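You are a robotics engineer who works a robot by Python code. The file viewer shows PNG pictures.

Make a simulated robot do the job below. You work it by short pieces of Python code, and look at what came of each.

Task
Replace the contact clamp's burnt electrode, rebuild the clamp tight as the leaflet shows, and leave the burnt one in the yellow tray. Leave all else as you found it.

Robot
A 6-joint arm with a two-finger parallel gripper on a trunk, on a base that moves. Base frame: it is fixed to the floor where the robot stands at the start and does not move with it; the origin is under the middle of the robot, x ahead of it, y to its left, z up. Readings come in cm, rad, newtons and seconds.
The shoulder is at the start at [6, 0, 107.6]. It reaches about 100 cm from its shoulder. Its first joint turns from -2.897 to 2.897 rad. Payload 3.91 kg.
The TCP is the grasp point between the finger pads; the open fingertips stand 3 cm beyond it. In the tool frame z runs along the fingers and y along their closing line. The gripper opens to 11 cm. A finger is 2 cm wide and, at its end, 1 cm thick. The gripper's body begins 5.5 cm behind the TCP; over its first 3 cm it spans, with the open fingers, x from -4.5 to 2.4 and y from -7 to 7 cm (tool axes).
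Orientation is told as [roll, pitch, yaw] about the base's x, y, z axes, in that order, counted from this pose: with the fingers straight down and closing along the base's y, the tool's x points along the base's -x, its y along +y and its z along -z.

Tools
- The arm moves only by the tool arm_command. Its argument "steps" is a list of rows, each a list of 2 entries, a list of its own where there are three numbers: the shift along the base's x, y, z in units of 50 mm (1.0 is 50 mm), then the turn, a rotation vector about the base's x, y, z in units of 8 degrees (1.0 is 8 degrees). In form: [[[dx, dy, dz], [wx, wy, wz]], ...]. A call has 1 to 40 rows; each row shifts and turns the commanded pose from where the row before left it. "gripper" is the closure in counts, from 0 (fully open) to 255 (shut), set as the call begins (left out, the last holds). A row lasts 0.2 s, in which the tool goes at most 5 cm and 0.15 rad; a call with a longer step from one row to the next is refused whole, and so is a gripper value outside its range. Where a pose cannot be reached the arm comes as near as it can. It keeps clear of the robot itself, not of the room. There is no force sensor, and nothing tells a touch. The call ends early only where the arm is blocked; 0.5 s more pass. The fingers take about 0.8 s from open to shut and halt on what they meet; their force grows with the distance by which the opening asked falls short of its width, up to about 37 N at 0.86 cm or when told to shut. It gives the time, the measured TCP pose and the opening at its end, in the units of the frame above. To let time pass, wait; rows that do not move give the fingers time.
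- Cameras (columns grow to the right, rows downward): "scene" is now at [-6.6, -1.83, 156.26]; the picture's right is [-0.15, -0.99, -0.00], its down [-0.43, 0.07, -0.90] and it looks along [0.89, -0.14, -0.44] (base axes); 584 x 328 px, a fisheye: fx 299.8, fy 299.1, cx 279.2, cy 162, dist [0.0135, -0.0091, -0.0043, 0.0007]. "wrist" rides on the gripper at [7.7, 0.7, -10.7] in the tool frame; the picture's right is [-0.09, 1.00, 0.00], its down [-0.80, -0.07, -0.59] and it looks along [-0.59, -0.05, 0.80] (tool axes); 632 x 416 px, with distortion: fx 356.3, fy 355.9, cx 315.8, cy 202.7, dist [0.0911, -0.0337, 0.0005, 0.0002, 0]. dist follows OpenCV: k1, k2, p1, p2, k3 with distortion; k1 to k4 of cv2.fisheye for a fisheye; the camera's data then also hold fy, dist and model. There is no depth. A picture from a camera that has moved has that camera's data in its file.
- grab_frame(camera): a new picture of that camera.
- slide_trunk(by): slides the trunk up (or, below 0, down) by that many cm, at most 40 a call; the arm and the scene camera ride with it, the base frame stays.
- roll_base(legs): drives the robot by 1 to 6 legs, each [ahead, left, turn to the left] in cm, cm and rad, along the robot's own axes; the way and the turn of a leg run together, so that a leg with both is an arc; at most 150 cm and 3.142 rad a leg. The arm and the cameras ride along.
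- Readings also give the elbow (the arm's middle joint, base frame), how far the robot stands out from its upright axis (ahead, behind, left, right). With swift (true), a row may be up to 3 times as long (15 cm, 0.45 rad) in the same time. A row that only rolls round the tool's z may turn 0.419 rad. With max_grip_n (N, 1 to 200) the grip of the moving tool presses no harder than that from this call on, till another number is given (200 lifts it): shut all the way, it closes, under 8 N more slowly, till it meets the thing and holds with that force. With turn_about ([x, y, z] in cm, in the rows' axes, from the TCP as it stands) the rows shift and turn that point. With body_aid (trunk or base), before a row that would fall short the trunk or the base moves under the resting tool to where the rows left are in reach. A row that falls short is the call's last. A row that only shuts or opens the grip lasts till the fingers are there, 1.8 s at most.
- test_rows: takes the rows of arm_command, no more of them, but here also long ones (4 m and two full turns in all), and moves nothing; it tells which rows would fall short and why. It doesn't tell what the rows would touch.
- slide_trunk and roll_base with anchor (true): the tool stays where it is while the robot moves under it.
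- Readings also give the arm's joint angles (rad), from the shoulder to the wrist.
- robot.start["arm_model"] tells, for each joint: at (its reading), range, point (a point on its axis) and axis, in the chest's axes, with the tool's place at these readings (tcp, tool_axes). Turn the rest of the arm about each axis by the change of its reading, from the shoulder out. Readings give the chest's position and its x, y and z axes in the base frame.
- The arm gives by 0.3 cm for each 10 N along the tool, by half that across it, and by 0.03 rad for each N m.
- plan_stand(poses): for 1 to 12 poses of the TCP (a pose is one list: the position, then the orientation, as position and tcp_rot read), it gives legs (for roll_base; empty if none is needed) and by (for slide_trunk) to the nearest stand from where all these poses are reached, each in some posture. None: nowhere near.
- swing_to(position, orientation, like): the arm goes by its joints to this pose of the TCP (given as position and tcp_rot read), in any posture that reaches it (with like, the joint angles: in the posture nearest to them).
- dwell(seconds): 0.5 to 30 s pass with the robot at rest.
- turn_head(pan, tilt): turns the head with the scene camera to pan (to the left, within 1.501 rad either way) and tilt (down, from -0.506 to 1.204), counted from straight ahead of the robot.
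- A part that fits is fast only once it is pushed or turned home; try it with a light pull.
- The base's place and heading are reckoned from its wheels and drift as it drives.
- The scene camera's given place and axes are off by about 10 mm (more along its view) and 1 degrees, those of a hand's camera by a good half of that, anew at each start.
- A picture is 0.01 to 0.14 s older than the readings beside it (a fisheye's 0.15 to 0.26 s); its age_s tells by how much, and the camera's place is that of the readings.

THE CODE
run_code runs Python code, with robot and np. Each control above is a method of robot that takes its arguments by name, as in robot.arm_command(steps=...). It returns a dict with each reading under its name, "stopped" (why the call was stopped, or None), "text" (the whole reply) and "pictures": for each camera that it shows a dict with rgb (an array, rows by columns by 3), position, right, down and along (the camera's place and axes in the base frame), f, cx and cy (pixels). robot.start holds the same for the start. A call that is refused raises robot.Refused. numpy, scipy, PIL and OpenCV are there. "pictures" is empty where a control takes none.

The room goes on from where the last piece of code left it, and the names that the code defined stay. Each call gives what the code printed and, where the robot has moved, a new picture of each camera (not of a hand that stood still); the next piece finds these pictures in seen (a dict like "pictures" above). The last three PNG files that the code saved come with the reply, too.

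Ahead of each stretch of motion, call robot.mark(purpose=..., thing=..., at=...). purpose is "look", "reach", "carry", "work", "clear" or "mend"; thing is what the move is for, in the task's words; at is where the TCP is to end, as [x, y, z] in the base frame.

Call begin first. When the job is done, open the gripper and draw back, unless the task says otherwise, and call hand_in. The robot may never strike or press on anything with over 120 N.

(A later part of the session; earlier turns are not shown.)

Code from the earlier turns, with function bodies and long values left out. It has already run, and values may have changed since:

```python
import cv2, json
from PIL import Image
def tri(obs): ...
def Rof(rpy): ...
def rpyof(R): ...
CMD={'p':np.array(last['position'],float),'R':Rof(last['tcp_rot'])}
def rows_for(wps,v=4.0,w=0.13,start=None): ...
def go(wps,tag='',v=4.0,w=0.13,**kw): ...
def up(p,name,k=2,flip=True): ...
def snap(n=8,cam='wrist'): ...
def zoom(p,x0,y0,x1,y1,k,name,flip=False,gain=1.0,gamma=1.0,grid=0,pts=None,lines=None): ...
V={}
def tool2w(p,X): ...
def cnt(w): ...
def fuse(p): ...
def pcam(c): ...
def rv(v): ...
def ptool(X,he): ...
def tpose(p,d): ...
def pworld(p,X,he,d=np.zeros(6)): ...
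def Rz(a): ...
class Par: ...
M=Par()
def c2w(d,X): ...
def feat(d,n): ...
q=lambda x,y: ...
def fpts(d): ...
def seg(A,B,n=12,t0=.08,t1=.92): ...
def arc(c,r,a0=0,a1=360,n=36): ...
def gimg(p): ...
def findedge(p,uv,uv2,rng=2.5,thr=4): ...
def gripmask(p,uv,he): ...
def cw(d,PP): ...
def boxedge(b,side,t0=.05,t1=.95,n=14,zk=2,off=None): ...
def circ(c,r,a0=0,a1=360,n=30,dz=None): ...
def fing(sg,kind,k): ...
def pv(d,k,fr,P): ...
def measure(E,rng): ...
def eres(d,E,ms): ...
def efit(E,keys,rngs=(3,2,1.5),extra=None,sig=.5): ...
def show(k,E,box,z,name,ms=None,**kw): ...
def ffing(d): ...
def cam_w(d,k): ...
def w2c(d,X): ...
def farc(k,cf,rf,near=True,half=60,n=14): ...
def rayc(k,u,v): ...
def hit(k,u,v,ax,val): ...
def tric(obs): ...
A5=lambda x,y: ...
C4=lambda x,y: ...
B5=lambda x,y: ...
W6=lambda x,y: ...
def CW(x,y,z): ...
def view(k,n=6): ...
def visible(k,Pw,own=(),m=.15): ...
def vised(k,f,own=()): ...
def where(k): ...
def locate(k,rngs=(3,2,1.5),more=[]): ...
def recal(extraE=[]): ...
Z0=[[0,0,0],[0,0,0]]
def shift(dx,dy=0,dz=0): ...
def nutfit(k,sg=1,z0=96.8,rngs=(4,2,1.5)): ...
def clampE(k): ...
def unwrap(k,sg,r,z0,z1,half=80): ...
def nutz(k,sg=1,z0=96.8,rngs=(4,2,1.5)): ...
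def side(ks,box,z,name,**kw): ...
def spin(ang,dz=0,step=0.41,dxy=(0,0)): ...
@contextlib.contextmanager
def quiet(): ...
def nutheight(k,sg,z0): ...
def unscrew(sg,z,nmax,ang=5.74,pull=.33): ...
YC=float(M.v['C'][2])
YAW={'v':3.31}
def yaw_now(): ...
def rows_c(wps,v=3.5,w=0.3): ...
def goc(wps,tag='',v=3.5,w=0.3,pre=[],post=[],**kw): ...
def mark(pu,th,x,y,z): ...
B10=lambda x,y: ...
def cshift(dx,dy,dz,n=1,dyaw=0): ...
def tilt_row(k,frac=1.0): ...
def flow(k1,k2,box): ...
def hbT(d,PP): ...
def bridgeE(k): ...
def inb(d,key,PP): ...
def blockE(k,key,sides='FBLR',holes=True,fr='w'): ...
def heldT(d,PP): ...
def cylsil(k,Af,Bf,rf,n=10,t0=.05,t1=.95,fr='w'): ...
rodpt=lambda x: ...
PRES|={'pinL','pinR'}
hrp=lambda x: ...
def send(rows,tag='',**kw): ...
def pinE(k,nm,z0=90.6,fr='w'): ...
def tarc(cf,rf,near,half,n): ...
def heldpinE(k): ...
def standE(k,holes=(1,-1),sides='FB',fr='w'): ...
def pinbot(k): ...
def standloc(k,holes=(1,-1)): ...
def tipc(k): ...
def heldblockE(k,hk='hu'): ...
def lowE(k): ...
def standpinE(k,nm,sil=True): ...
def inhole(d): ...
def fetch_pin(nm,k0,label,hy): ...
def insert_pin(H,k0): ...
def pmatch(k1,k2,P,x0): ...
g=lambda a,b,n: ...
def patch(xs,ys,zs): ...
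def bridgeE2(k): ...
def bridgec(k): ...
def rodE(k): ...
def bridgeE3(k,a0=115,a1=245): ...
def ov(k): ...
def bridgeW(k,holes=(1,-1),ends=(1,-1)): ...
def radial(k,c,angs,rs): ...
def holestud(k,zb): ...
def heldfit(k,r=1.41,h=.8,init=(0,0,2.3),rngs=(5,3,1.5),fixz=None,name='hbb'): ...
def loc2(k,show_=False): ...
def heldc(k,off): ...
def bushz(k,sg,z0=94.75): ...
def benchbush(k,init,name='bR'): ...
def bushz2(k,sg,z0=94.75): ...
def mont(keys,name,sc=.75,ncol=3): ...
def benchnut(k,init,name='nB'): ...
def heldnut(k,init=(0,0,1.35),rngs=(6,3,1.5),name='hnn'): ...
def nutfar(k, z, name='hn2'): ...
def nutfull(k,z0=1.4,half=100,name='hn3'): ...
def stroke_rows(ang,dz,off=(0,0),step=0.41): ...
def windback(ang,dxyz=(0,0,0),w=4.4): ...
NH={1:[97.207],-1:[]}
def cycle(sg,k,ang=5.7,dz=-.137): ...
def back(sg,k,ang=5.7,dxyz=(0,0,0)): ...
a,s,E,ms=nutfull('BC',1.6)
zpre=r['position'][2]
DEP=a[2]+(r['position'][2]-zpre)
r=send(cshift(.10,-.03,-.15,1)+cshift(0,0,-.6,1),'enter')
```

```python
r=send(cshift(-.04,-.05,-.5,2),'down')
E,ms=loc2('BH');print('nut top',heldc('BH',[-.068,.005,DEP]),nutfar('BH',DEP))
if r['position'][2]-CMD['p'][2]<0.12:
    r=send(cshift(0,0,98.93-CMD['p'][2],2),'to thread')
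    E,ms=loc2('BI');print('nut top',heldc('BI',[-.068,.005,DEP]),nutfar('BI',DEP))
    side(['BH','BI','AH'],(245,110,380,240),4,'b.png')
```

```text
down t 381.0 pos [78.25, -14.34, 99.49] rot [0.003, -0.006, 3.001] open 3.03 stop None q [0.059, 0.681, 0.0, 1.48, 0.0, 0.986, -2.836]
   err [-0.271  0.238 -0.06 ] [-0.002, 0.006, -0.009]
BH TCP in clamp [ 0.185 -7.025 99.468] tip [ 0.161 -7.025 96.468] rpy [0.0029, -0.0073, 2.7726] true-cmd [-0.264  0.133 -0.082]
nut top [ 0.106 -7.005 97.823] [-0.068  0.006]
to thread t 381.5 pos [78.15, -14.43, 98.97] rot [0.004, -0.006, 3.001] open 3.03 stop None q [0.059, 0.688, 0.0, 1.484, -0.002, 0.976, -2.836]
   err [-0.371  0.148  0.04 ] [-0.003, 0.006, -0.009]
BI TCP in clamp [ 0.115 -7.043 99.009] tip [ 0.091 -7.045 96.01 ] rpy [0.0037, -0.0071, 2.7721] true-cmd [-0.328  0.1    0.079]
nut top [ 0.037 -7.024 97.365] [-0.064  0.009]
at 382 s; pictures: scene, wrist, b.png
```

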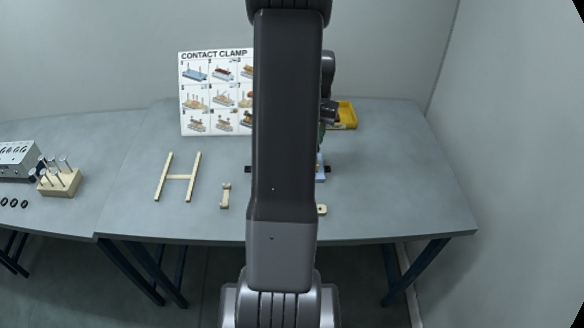

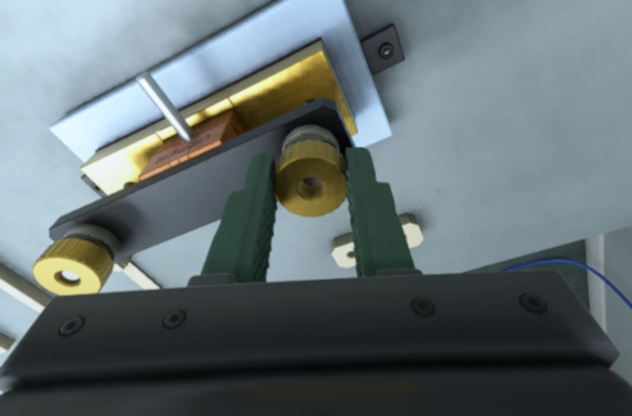

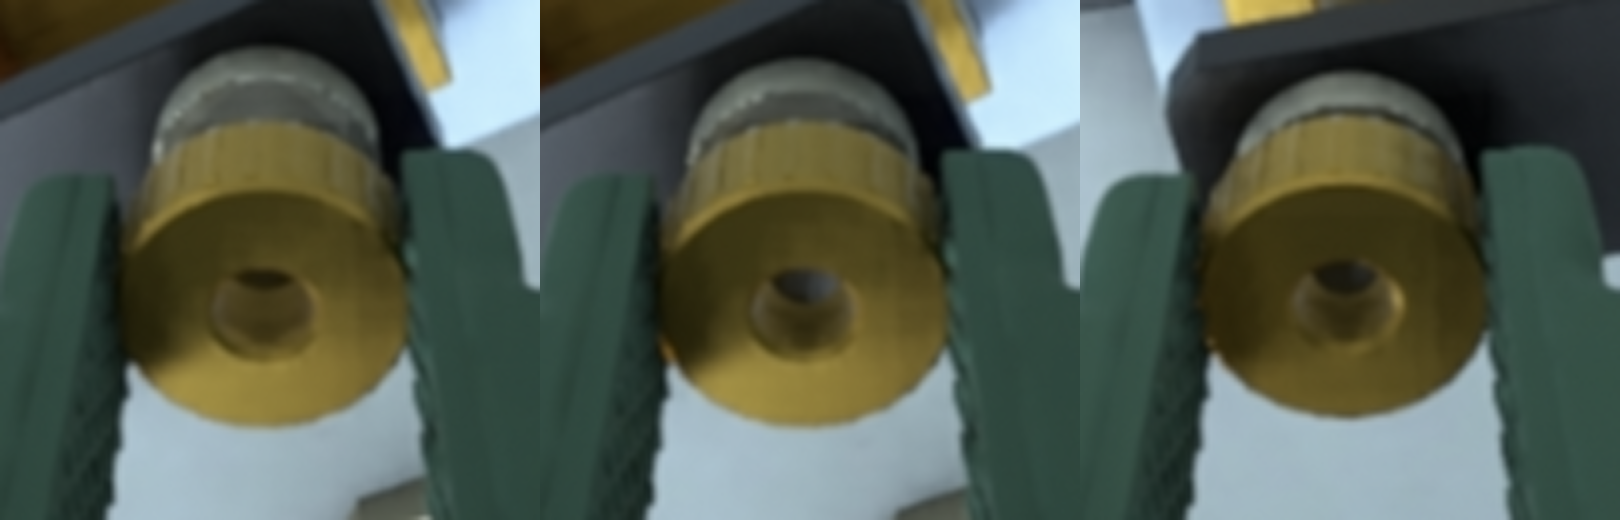

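```python
mark('work','right thumb nut',0,-7,98.3)
r=send(stroke_rows(-5.7,-.18,(-.065,0)),'screw 1');YAW['v']+=-5.7
E,ms=loc2('BJ');print('nut top',heldc('BJ',[-.068,.005,DEP]),nutfar('BJ',DEP))
En,ms=nutz('BJ',-1,97.25)
side(['BI','BJ','AI'],(245,110,380,240),4,'b.png')
```

```text
screw 1 t 384.7 pos [78.22, -14.42, 98.99] rot [0.0, -0.004, -2.692] open 3.03 stop None q [0.058, 0.689, 0.0, 1.487, -0.003, 0.967, 2.862]
   err [-0.295  0.121  0.24 ] [-0.002, 0.004, -0.002]
BJ TCP in clamp [ 0.104 -6.987 98.912] tip [ 0.098 -6.998 95.912] rpy [0.0031, -0.0029, -2.9228] true-cmd [-0.345  0.115  0.162]
nut top [ 0.036 -7.013 97.267] [-0.049  0.005]
n 36 med 0.19 rms 0.32
   nz 97.209 +- 0.009
   nz2 95.9492 +- 0.018
at 385 s; pictures: scene, wrist, b.png
```

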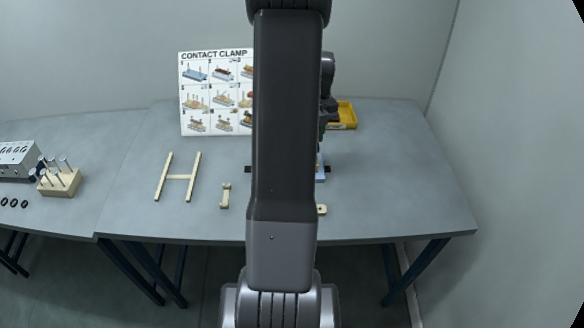

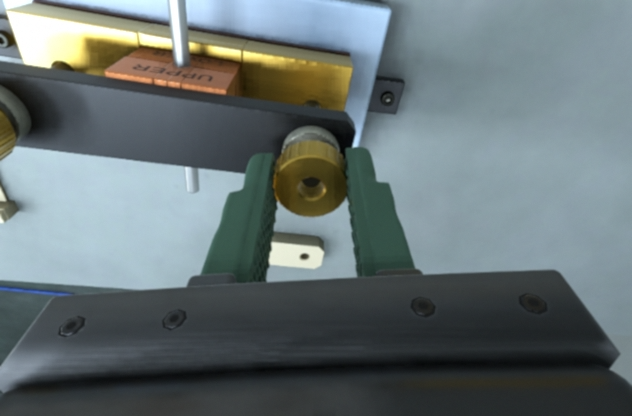

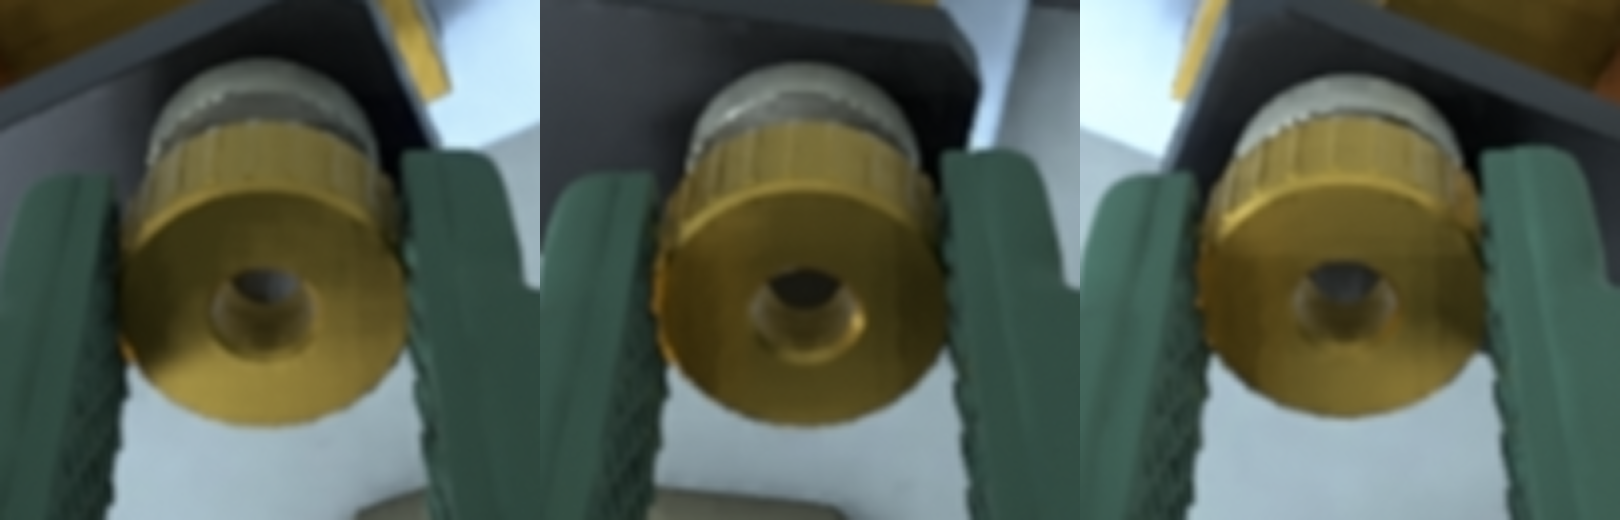

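```python
NH[-1]=[97.209]
back(-1,'BK',dxyz=(-.08,0,-.1))
t=tipc('BK')
if np.hypot(t[0],t[1]+7)<.2:
    cycle(-1,'BL');t=tipc('BL');back(-1,'BM')
    t=tipc('BM')
    if np.hypot(t[0],t[1]+7)<.22 and NH[-1][-1]<97.13:
        cycle(-1,'BN');back(-1,'BO')
        side(['BK','BM','BO'],(245,110,380,240),4,'b.png')
```

```text
wind back t 388.6 pos [78.12, -14.37, 98.51] rot [-0.001, 0.004, 3.01] open 4.45 stop None q [0.058, 0.689, 0.0, 1.499, 0.0, 0.949, -2.843]
   err [-0.317  0.189 -0.14 ] [0.0, -0.004, 0.0]
  wound back: nut top 97.198 tip [-0.   -6.9  95.51]
grip t 389.8 pos [78.18, -14.45, 98.57] rot [-0.001, 0.001, 3.003] open 3.06 stop None q [0.058, 0.689, 0.0, 1.496, -0.002, 0.955, -2.836]
   err [-0.257  0.109 -0.08 ] [0.001, -0.001, -0.007]
screw t 393.1 pos [78.03, -14.53, 98.42] rot [0.001, -0.004, -2.699] open 3.06 stop None q [0.059, 0.693, 0.0, 1.496, 0.0, 0.953, 2.864]
   err [-0.407  0.029 -0.093] [-0.003, 0.003, -0.009]
  end of stroke: nut top 97.056 tip [-0.05 -7.04 95.44] other bushing None
wind back t 397.0 pos [77.96, -14.3, 98.41] rot [0.003, -0.002, 3.007] open 4.47 stop None q [0.056, 0.693, 0.0, 1.497, -0.002, 0.953, -2.838]
   err [-0.477  0.259 -0.103] [-0.003, 0.002, -0.003]
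  wound back: nut top 97.061 tip [-0.02 -6.82 95.34]
grip t 398.0 pos [78.12, -14.31, 98.37] rot [0.001, -0.002, 3.001] open 3.02 stop None q [0.056, 0.695, 0.0, 1.496, -0.003, 0.951, -2.833]
   err [-0.317  0.249 -0.143] [-0.001, 0.002, -0.009]
screw t 401.3 pos [78.1, -14.54, 98.17] rot [0.002, -0.002, -2.699] open 3.02 stop None q [0.058, 0.695, 0.0, 1.499, -0.003, 0.948, 2.868]
   err [-0.337  0.019 -0.206] [-0.003, 0.001, -0.009]
  end of stroke: nut top 96.93 tip [-0.02 -7.03 95.21] other bushing None
wind back t 405.1 pos [78.1, -14.2, 98.22] rot [-0.002, 0.002, 3.005] open 4.45 stop None q [0.056, 0.695, 0.0, 1.501, 0.002, 0.941, -2.838]
   err [-0.337  0.359 -0.156] [0.002, -0.002, -0.005]
  wound back: nut top 96.93 tip [ 0.05 -6.8  95.11]
at 405 s; pictures: scene, wrist, b.png
```

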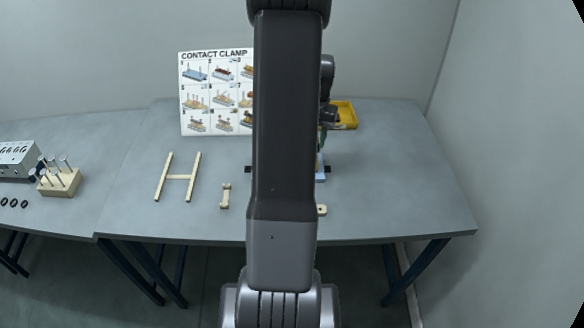

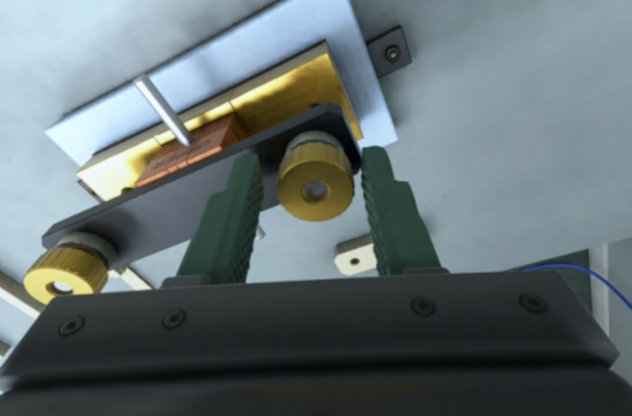

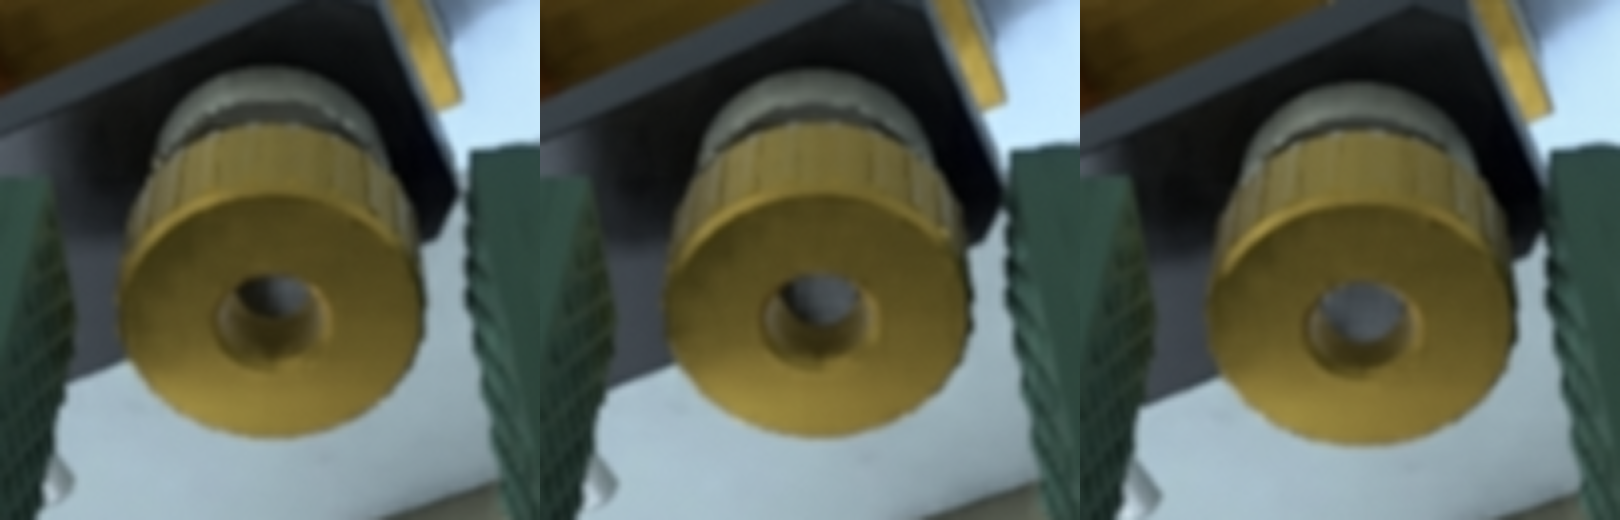

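```python
r=send(cshift(-.02,-.08,0,1),'grip',gripper=255)
r=send(stroke_rows(-5.7,-.137),'screw');YAW['v']+=-5.7
NH[-1].append(nutheight('BP',-1,96.8));print(NH,tipc('BP'))
back(-1,'BQ')
side(['BP','BQ'],(245,110,380,240),5,'b.png')
```

```text
grip t 406.1 pos [78.11, -14.39, 98.2] rot [0.0, -0.002, 3.005] open 3.08 stop None q [0.059, 0.698, 0.0, 1.496, 0.0, 0.949, -2.841]
   err [-0.326  0.252 -0.176] [0.0, 0.002, -0.005]
screw t 409.3 pos [78.15, -14.38, 98.01] rot [-0.001, -0.003, -2.7] open 3.08 stop None q [0.059, 0.7, 0.0, 1.496, 0.0, 0.949, 2.864]
   err [-0.286  0.262 -0.229] [-0.0, 0.003, -0.01]
{1: [97.207, 97.06997561008112, 96.90718968692666, 96.77413757058731], -1: [97.209, 97.05623016571323, 96.93018040593513, 96.78890403240612]} [ 0.002 -7.016 95.033]
wind back t 413.2 pos [78.1, -14.37, 98.01] rot [0.0, 0.004, 3.007] open 4.35 stop None q [0.059, 0.696, 0.0, 1.503, 0.0, 0.937, -2.845]
   err [-0.336  0.272 -0.229] [-0.001, -0.004, -0.003]
  wound back: nut top 96.771 tip [-0.02 -7.   95.03]
at 413 s; pictures: scene, wrist, b.png
```

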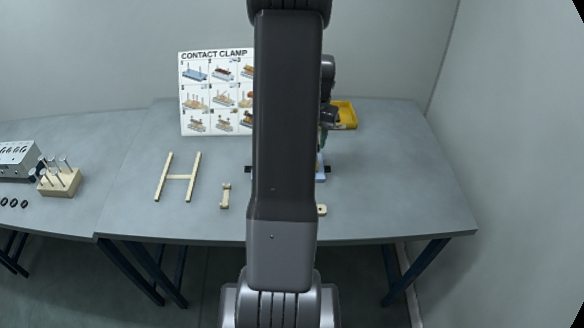

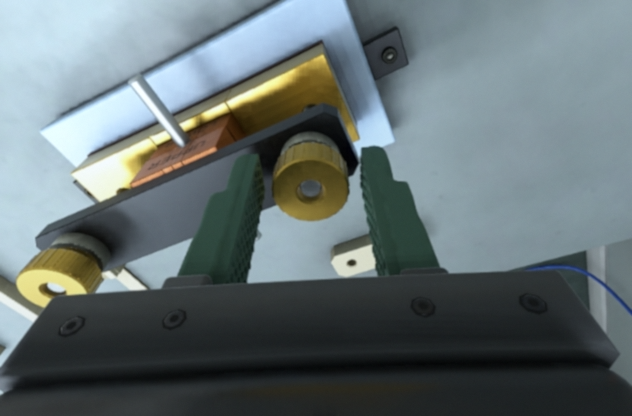

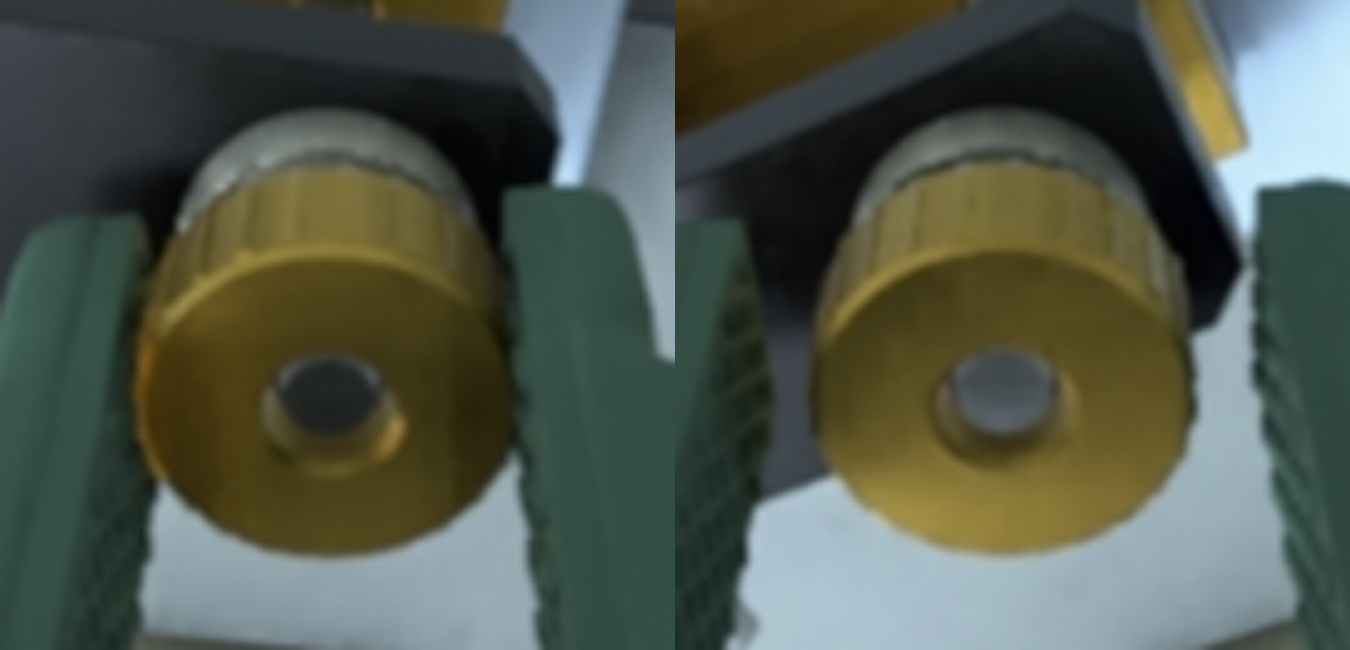

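```python
def tstep(sg,k,ang,rows=None):
    n=rows or int(np.ceil(ang/.3))
    r=send(spin(-ang,-ang*.15/6.283,step=ang/n+1e-6),'tighten');YAW['v']+=-ang
    z=nutheight(k,sg,96.75);print('   nut top',round(z,3),'tip',tipc(k).round(2));return r
def knurl(keys,name):
    ims=[]
    for k in keys:
        o=nutfar(k,1.3)
        A,Z=np.meshgrid(np.radians(5+np.linspace(-75,75,900)),np.linspace(1.2,2.6,110))
        P=np.stack([o[0]+1.59*np.cos(A),o[1]+1.59*np.sin(A),Z],-1).reshape(-1,3)
        uv=pv(M.v,k,'t',P).reshape(110,900,2).astype(np.float32)
        im=cv2.remap(V[k]['f32'].astype(np.float32),uv[...,0],uv[...,1],cv2.INTER_CUBIC).mean(2)
        im=im-cv2.GaussianBlur(im,(0,0),25,sigmaY=3);im=np.clip(128+im*7,0,255).astype(np.uint8).copy()
        cv2.putText(im,k,(5,20),0,.7,255,2);ims.append(im)
    Image.fromarray(np.vstack(ims)).save(name)
r=send([Z0],'grip',gripper=255);view('BR',4)
r=tstep(-1,'BS',1.5)
knurl(['BR','BS'],'a.png');side(['BR','BS'],(245,110,380,240),5,'b.png')
```

```text
grip t 414.3 pos [78.1, -14.37, 98.03] rot [-0.002, 0.003, 3.007] open 3.1 stop None q [0.059, 0.696, 0.0, 1.501, 0.002, 0.941, -2.841]
   err [-0.336  0.272 -0.209] [0.002, -0.003, -0.003]
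tighten t 415.8 pos [78.06, -14.42, 98.03] rot [-0.002, 0.002, 1.503] open 3.1 stop None q [0.058, 0.698, 0.0, 1.499, -0.002, 0.941, -1.337]
   err [-0.376  0.222 -0.173] [-0.002, -0.002, -0.007]
   nut top 96.774 tip [-0.   -7.01 95.06]
at 416 s; pictures: scene, wrist, a.png, b.png
```

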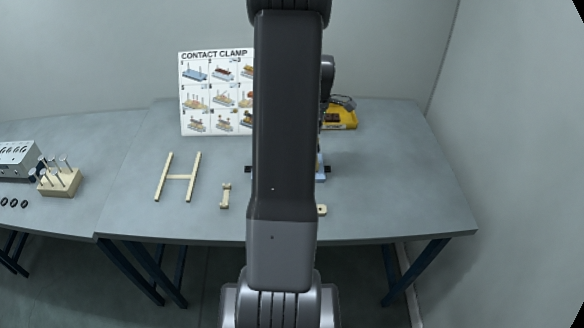

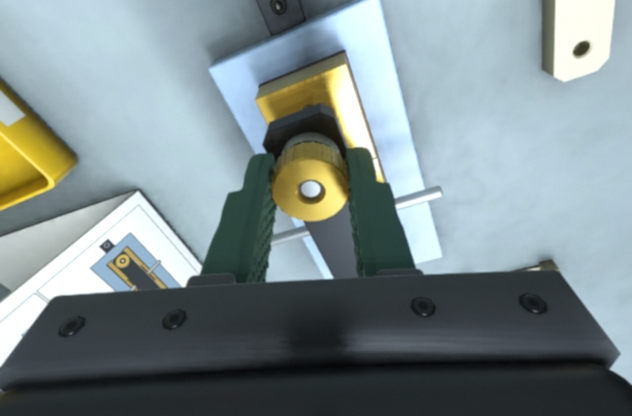

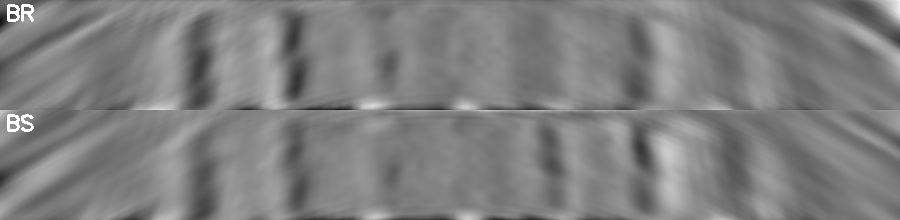

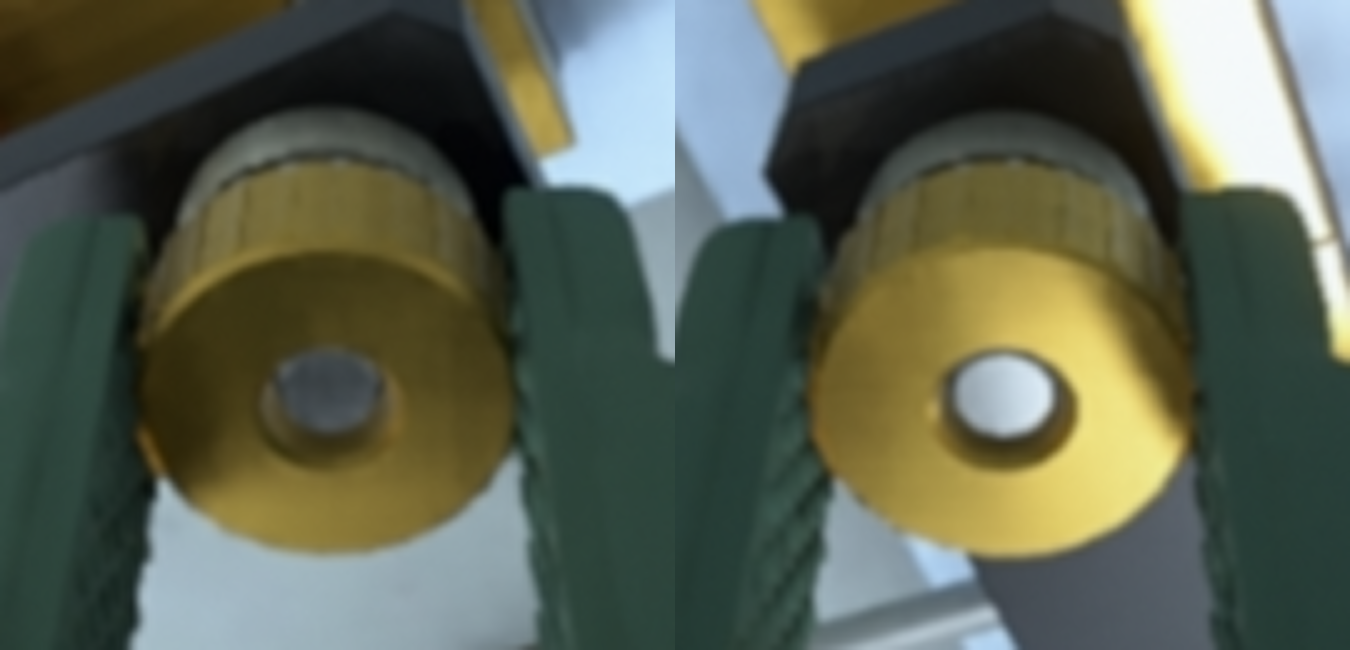

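```python
r=tstep(-1,'BT',1.0)
knurl(['BR','BS','BT'],'a.png');side(['BS','BT'],(245,110,380,240),5,'b.png')
```

```text
tighten t 417.0 pos [78.1, -14.45, 98.01] rot [-0.001, 0.003, 0.505] open 3.1 stop None q [0.059, 0.7, 0.0, 1.499, -0.002, 0.942, -0.337]
   err [-0.336  0.192 -0.169] [-0.002, 0.002, -0.005]
   nut top 96.702 tip [ 0.03 -7.02 94.96]
at 417 s; pictures: scene, wrist, a.png, b.png
```

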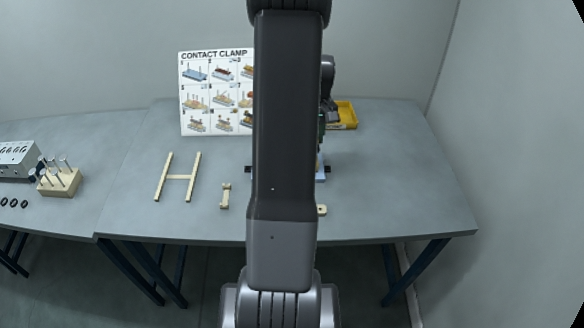

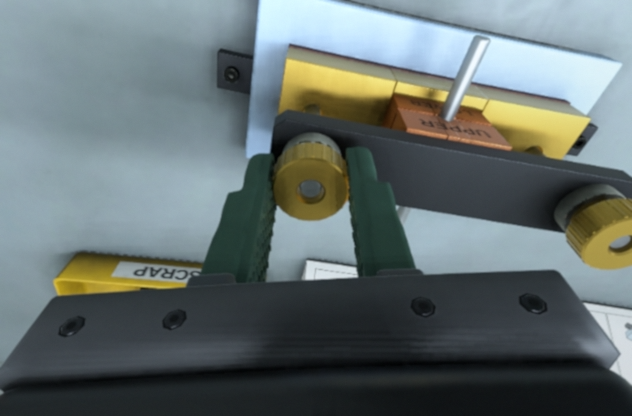

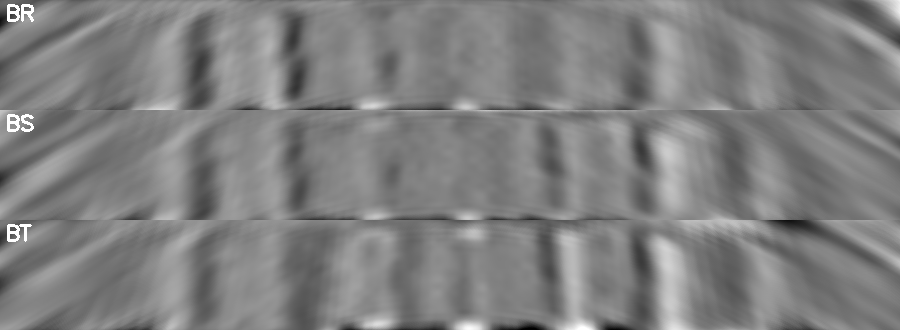

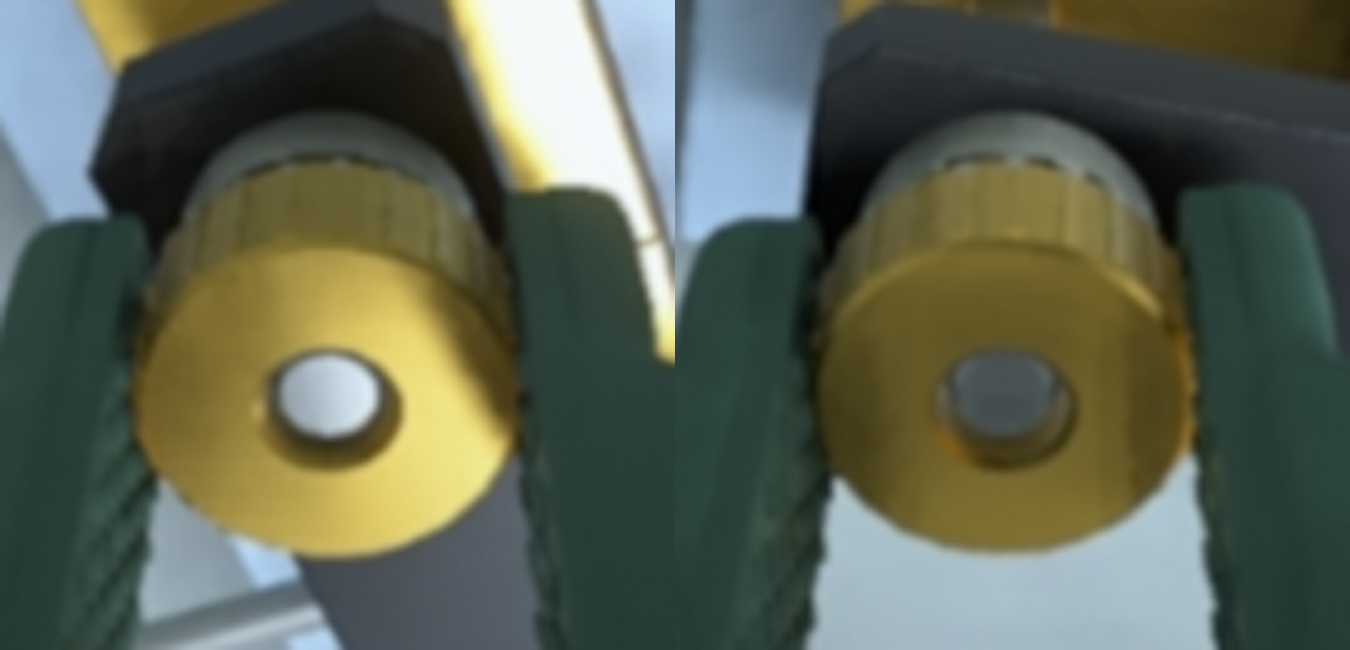

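```python
r=tstep(-1,'BU',0.8)
knurl(['BS','BT','BU'],'a.png');side(['BT','BU'],(245,110,380,240),5,'b.png')
```

```text
tighten t 417.9 pos [78.2, -14.3, 98.01] rot [-0.001, 0.001, -0.297] open 3.1 stop None q [0.058, 0.7, 0.0, 1.497, -0.002, 0.942, 0.463]
   err [-0.236  0.342 -0.15 ] [-0.001, 0.001, -0.007]
   nut top 96.695 tip [ 0.02 -7.03 94.95]
at 418 s; pictures: scene, wrist, a.png, b.png
```

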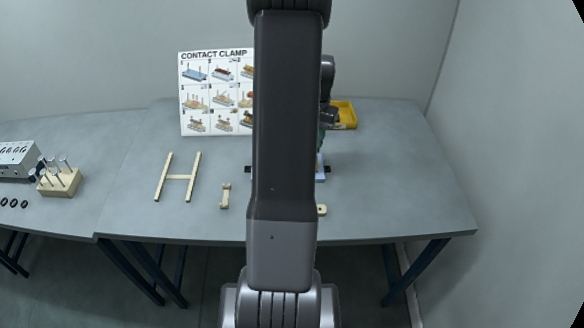

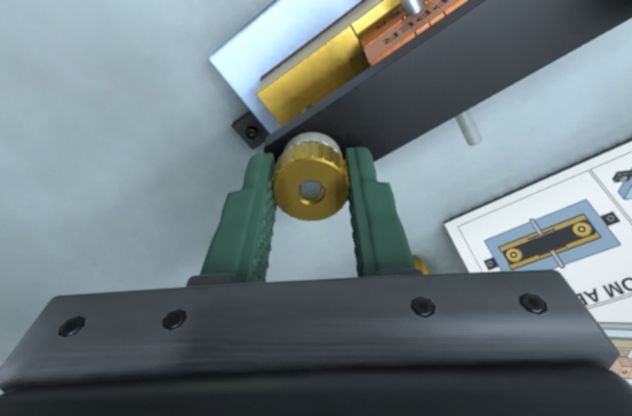

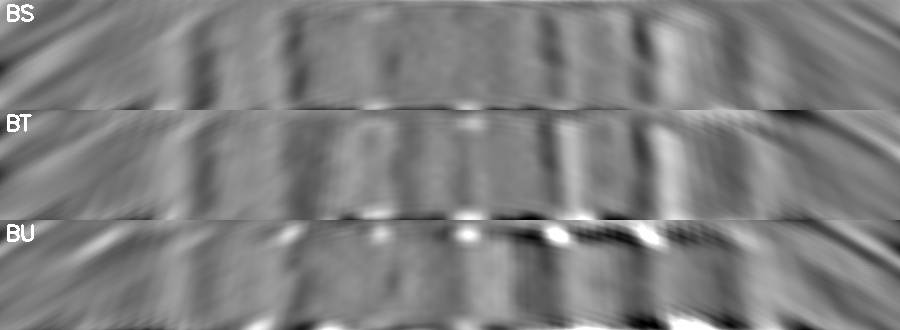

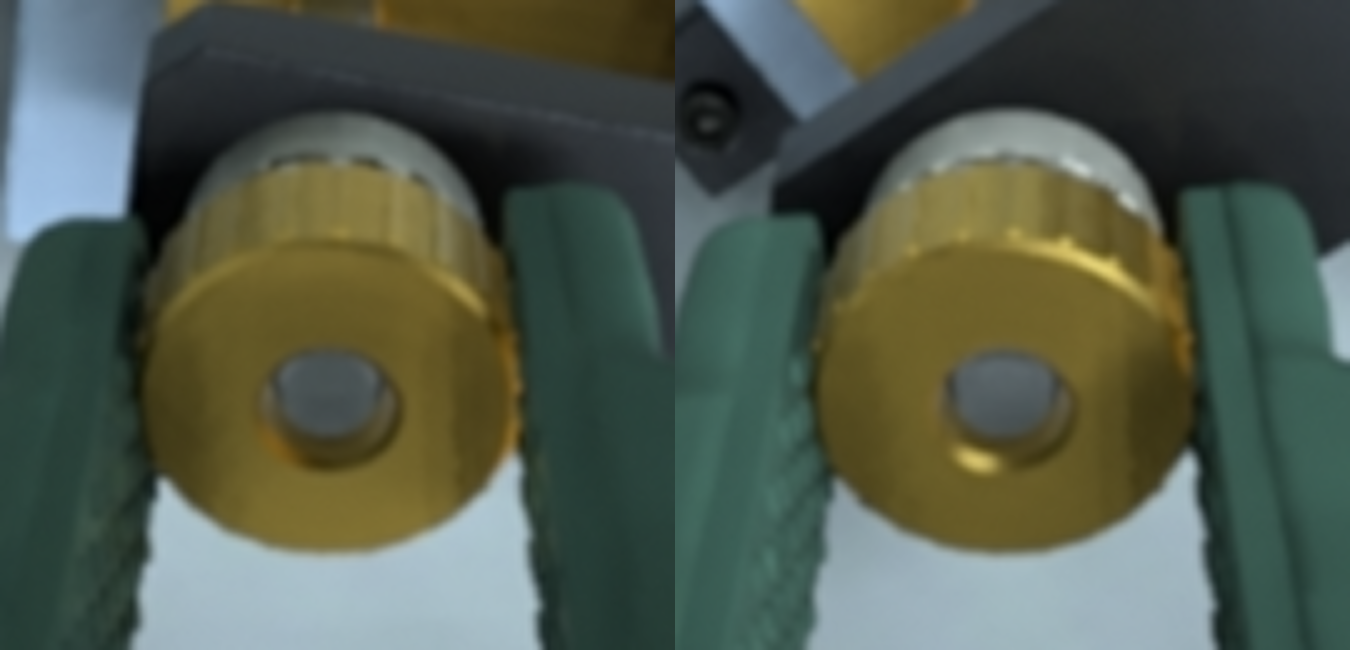

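```python
r=tstep(-1,'BV',0.7)
knurl(['BT','BU','BV'],'a.png');side(['BU','BV'],(245,110,380,240),5,'b.png')
```

```text
tighten t 418.9 pos [78.17, -14.33, 98.0] rot [-0.004, 0.001, -0.995] open 3.1 stop None q [0.059, 0.7, 0.0, 1.499, -0.002, 0.942, 1.159]
   err [-0.266  0.312 -0.144] [-0.001, 0.004, -0.005]
   nut top 96.718 tip [ 0.03 -7.02 94.97]
at 419 s; pictures: scene, wrist, a.png, b.png
```

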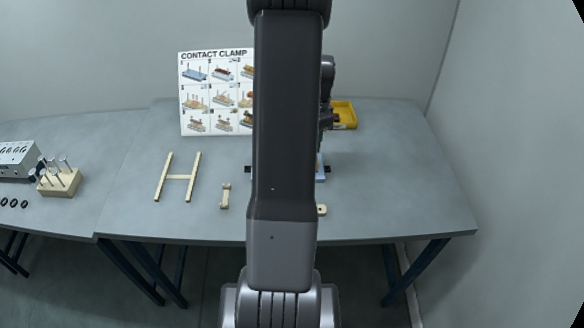

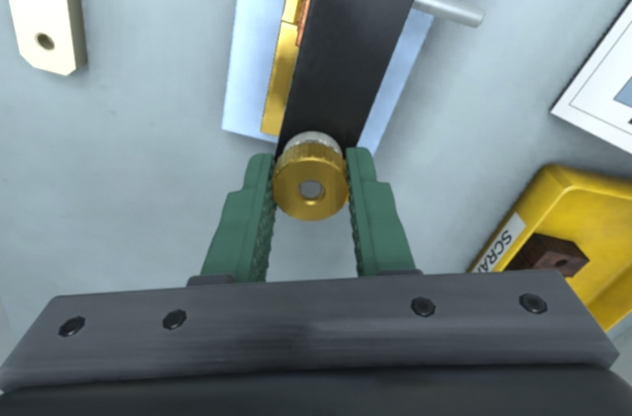

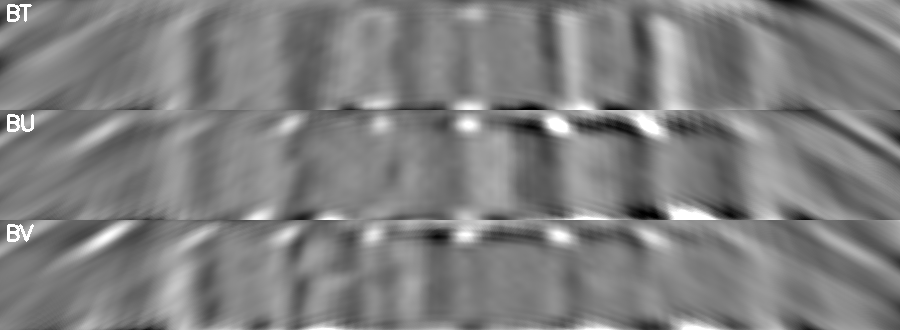

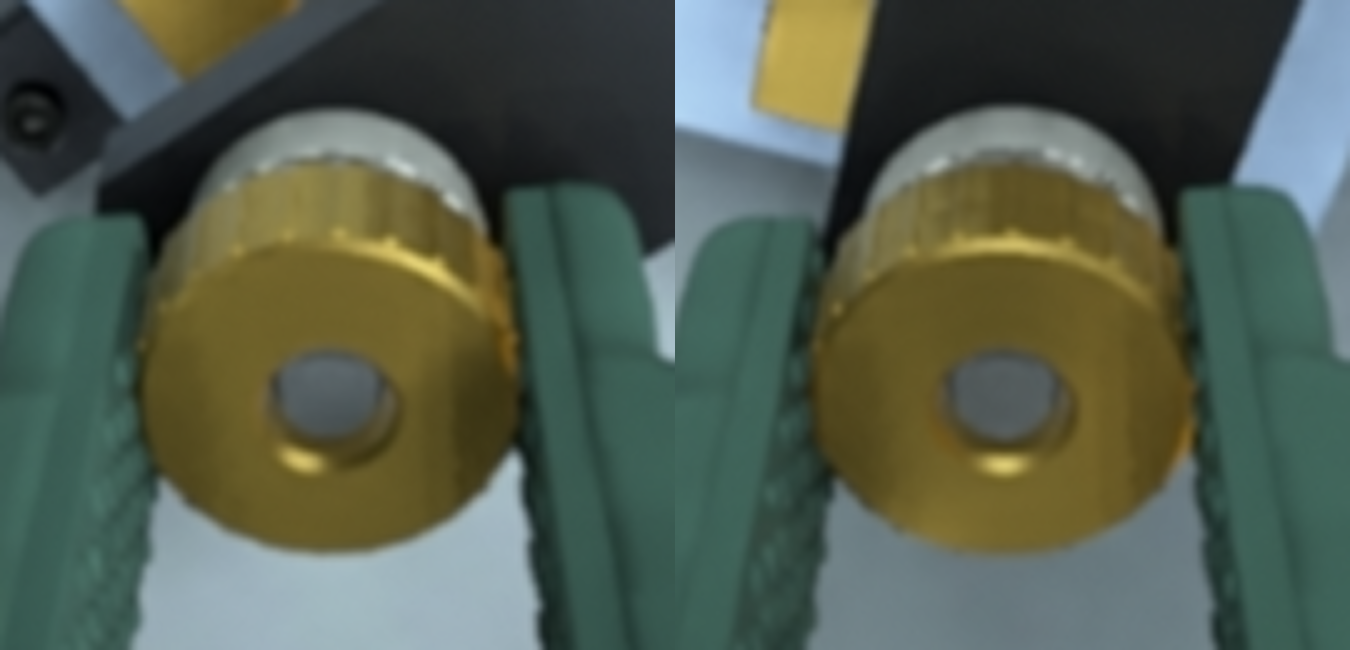

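```python
r=tstep(-1,'BW',0.85)
knurl(['BU','BV','BW'],'a.png');side(['BV','BW'],(245,110,380,240),5,'b.png')
```

```text
tighten t 420.0 pos [78.06, -14.39, 98.09] rot [-0.003, -0.003, -1.842] open 3.1 stop None q [0.059, 0.7, 0.0, 1.499, -0.002, 0.944, 2.009]
   err [-0.376  0.252 -0.033] [-0.002, 0.004, -0.002]
   nut top 96.727 tip [-0.03 -7.02 94.98]
at 420 s; pictures: scene, wrist, a.png, b.png
```

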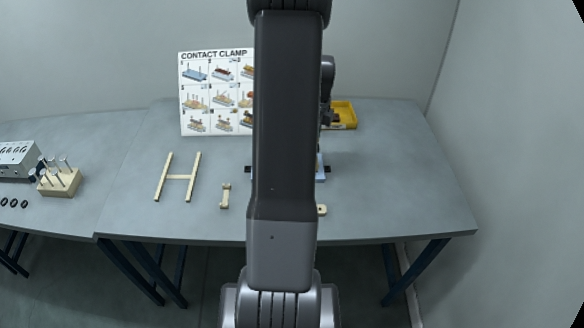

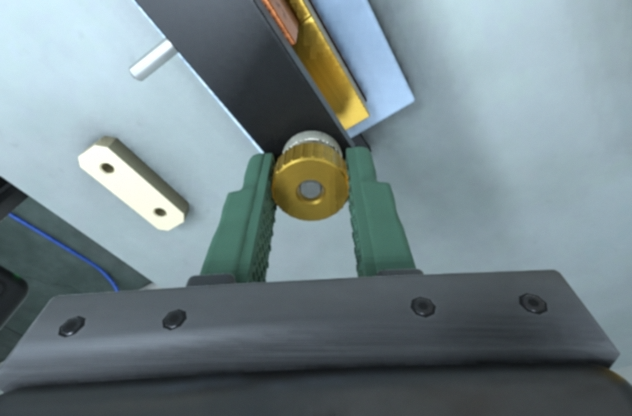

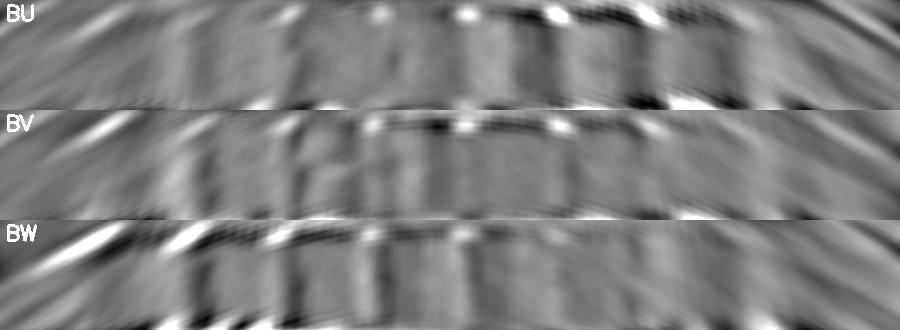

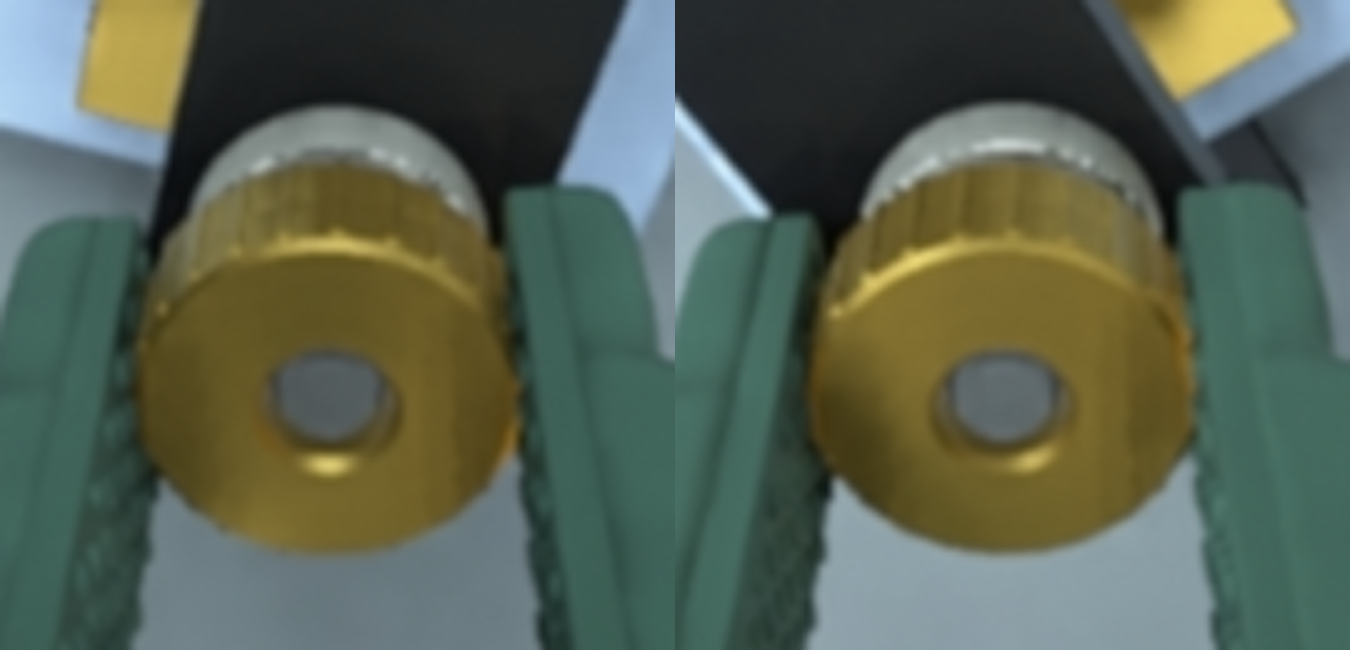

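```python
r=tstep(-1,'BX',0.85)
knurl(['BV','BW','BX'],'a.png');side(['BW','BX','j'],(245,110,380,240),4,'b.png')
```

```text
tighten t 420.9 pos [78.04, -14.37, 98.07] rot [-0.003, -0.004, -2.689] open 3.1 stop None q [0.059, 0.702, 0.0, 1.497, 0.002, 0.944, 2.852]
   err [-0.396  0.272 -0.033] [0.001, 0.005, 0.001]
   nut top 96.68 tip [-0.04 -7.02 94.93]
at 421 s; pictures: scene, wrist, a.png, b.png
```

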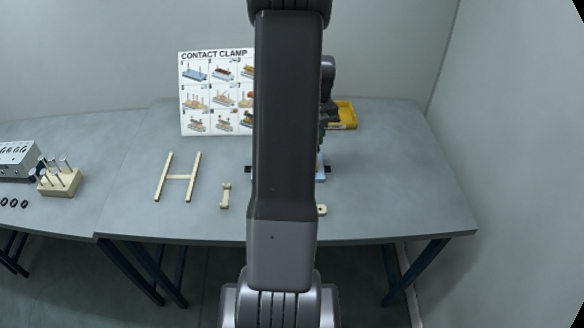

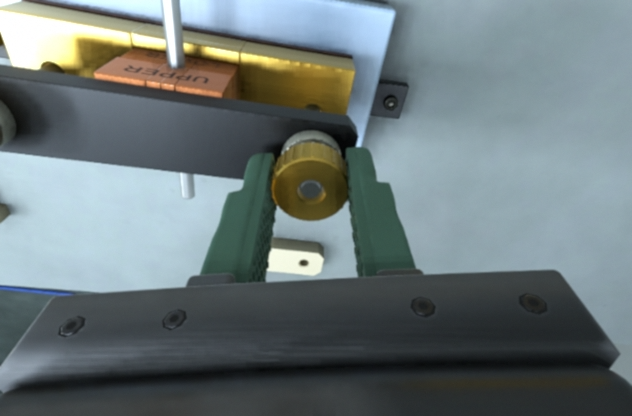

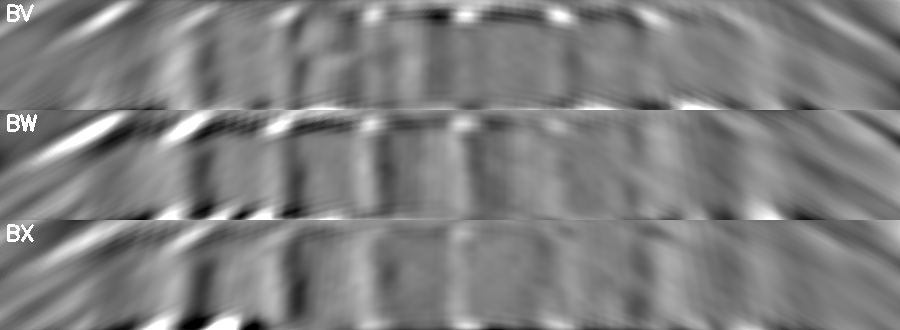

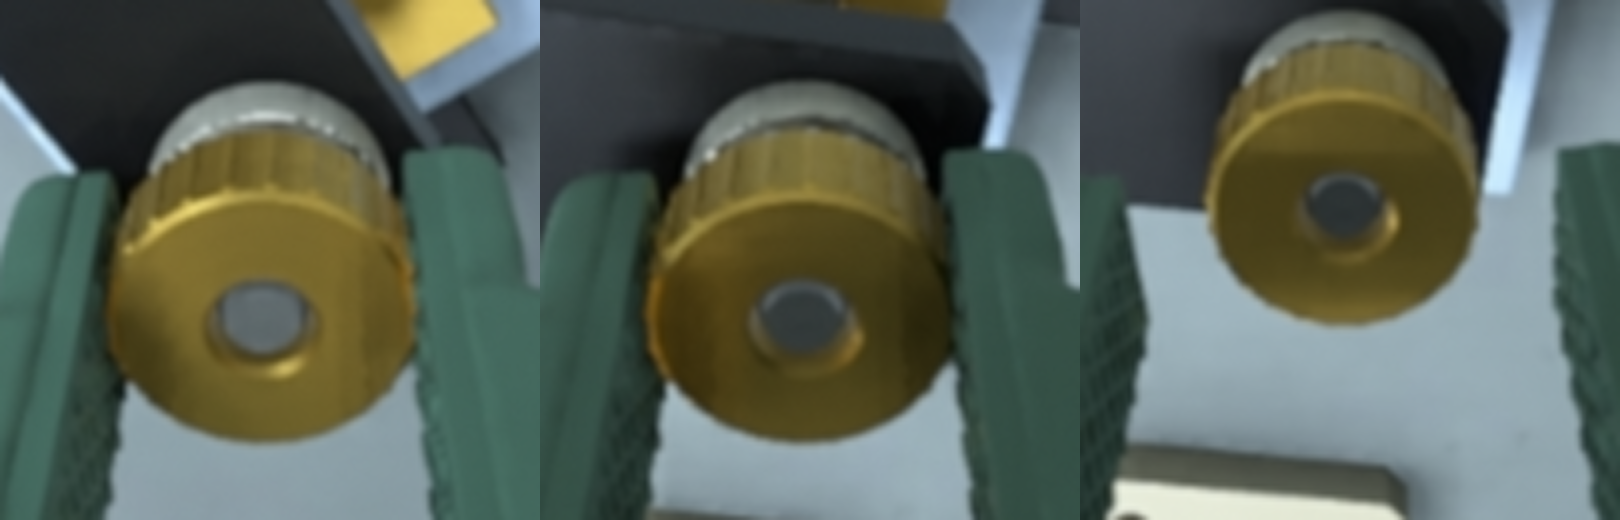

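```python
mark('clear','right thumb nut',0,-7,101)
r=send([Z0],'release',gripper=cnt(4.6))
mark('reach','left thumb nut',0,7,98.1)
ynow=YAW['v']-YC;print(ynow)
def transfer(sg,ytarget,ztop=100.9,xy=(0.2,0.0)):
    # rise, cross and wind back in one go
    ang=ytarget-(YAW['v']-YC);n=max(int(np.ceil(abs(ang)/.41)),9)
    p0=CMD['p'].copy();P1=CW(0,sg*7,ztop)+np.array([.25,-.3,.17])
    rows=[];nu=3
    for i in range(n):
        if i<nu: d=np.array([0,0,(P1[2]-p0[2])/nu])
        else: d=np.array([P1[0]-p0[0],P1[1]-p0[1],0])/(n-nu)
        rows.append([list(d/5),[0,0,ang/n/np.radians(8)]])
    r=send(rows,'cross');YAW['v']+=ang;return r
try:
    r=transfer(1,2.82)
    E,ms=loc2('CA');En,ms=nutz('CA',1,96.77)
except robot.Refused as e: print('refused',e)
```

```text
release t 421.6 pos [78.02, -14.42, 97.7] rot [-0.003, -0.003, -2.697] open 4.6 stop None q [0.059, 0.702, 0.0, 1.497, 0.002, 0.944, 2.862]
   err [-0.416  0.222 -0.403] [0.001, 0.004, -0.007]
-2.9200000000000004
refused row 1 steps farther than a row can; nothing moved
at 422 s; pictures: scene, wrist
```

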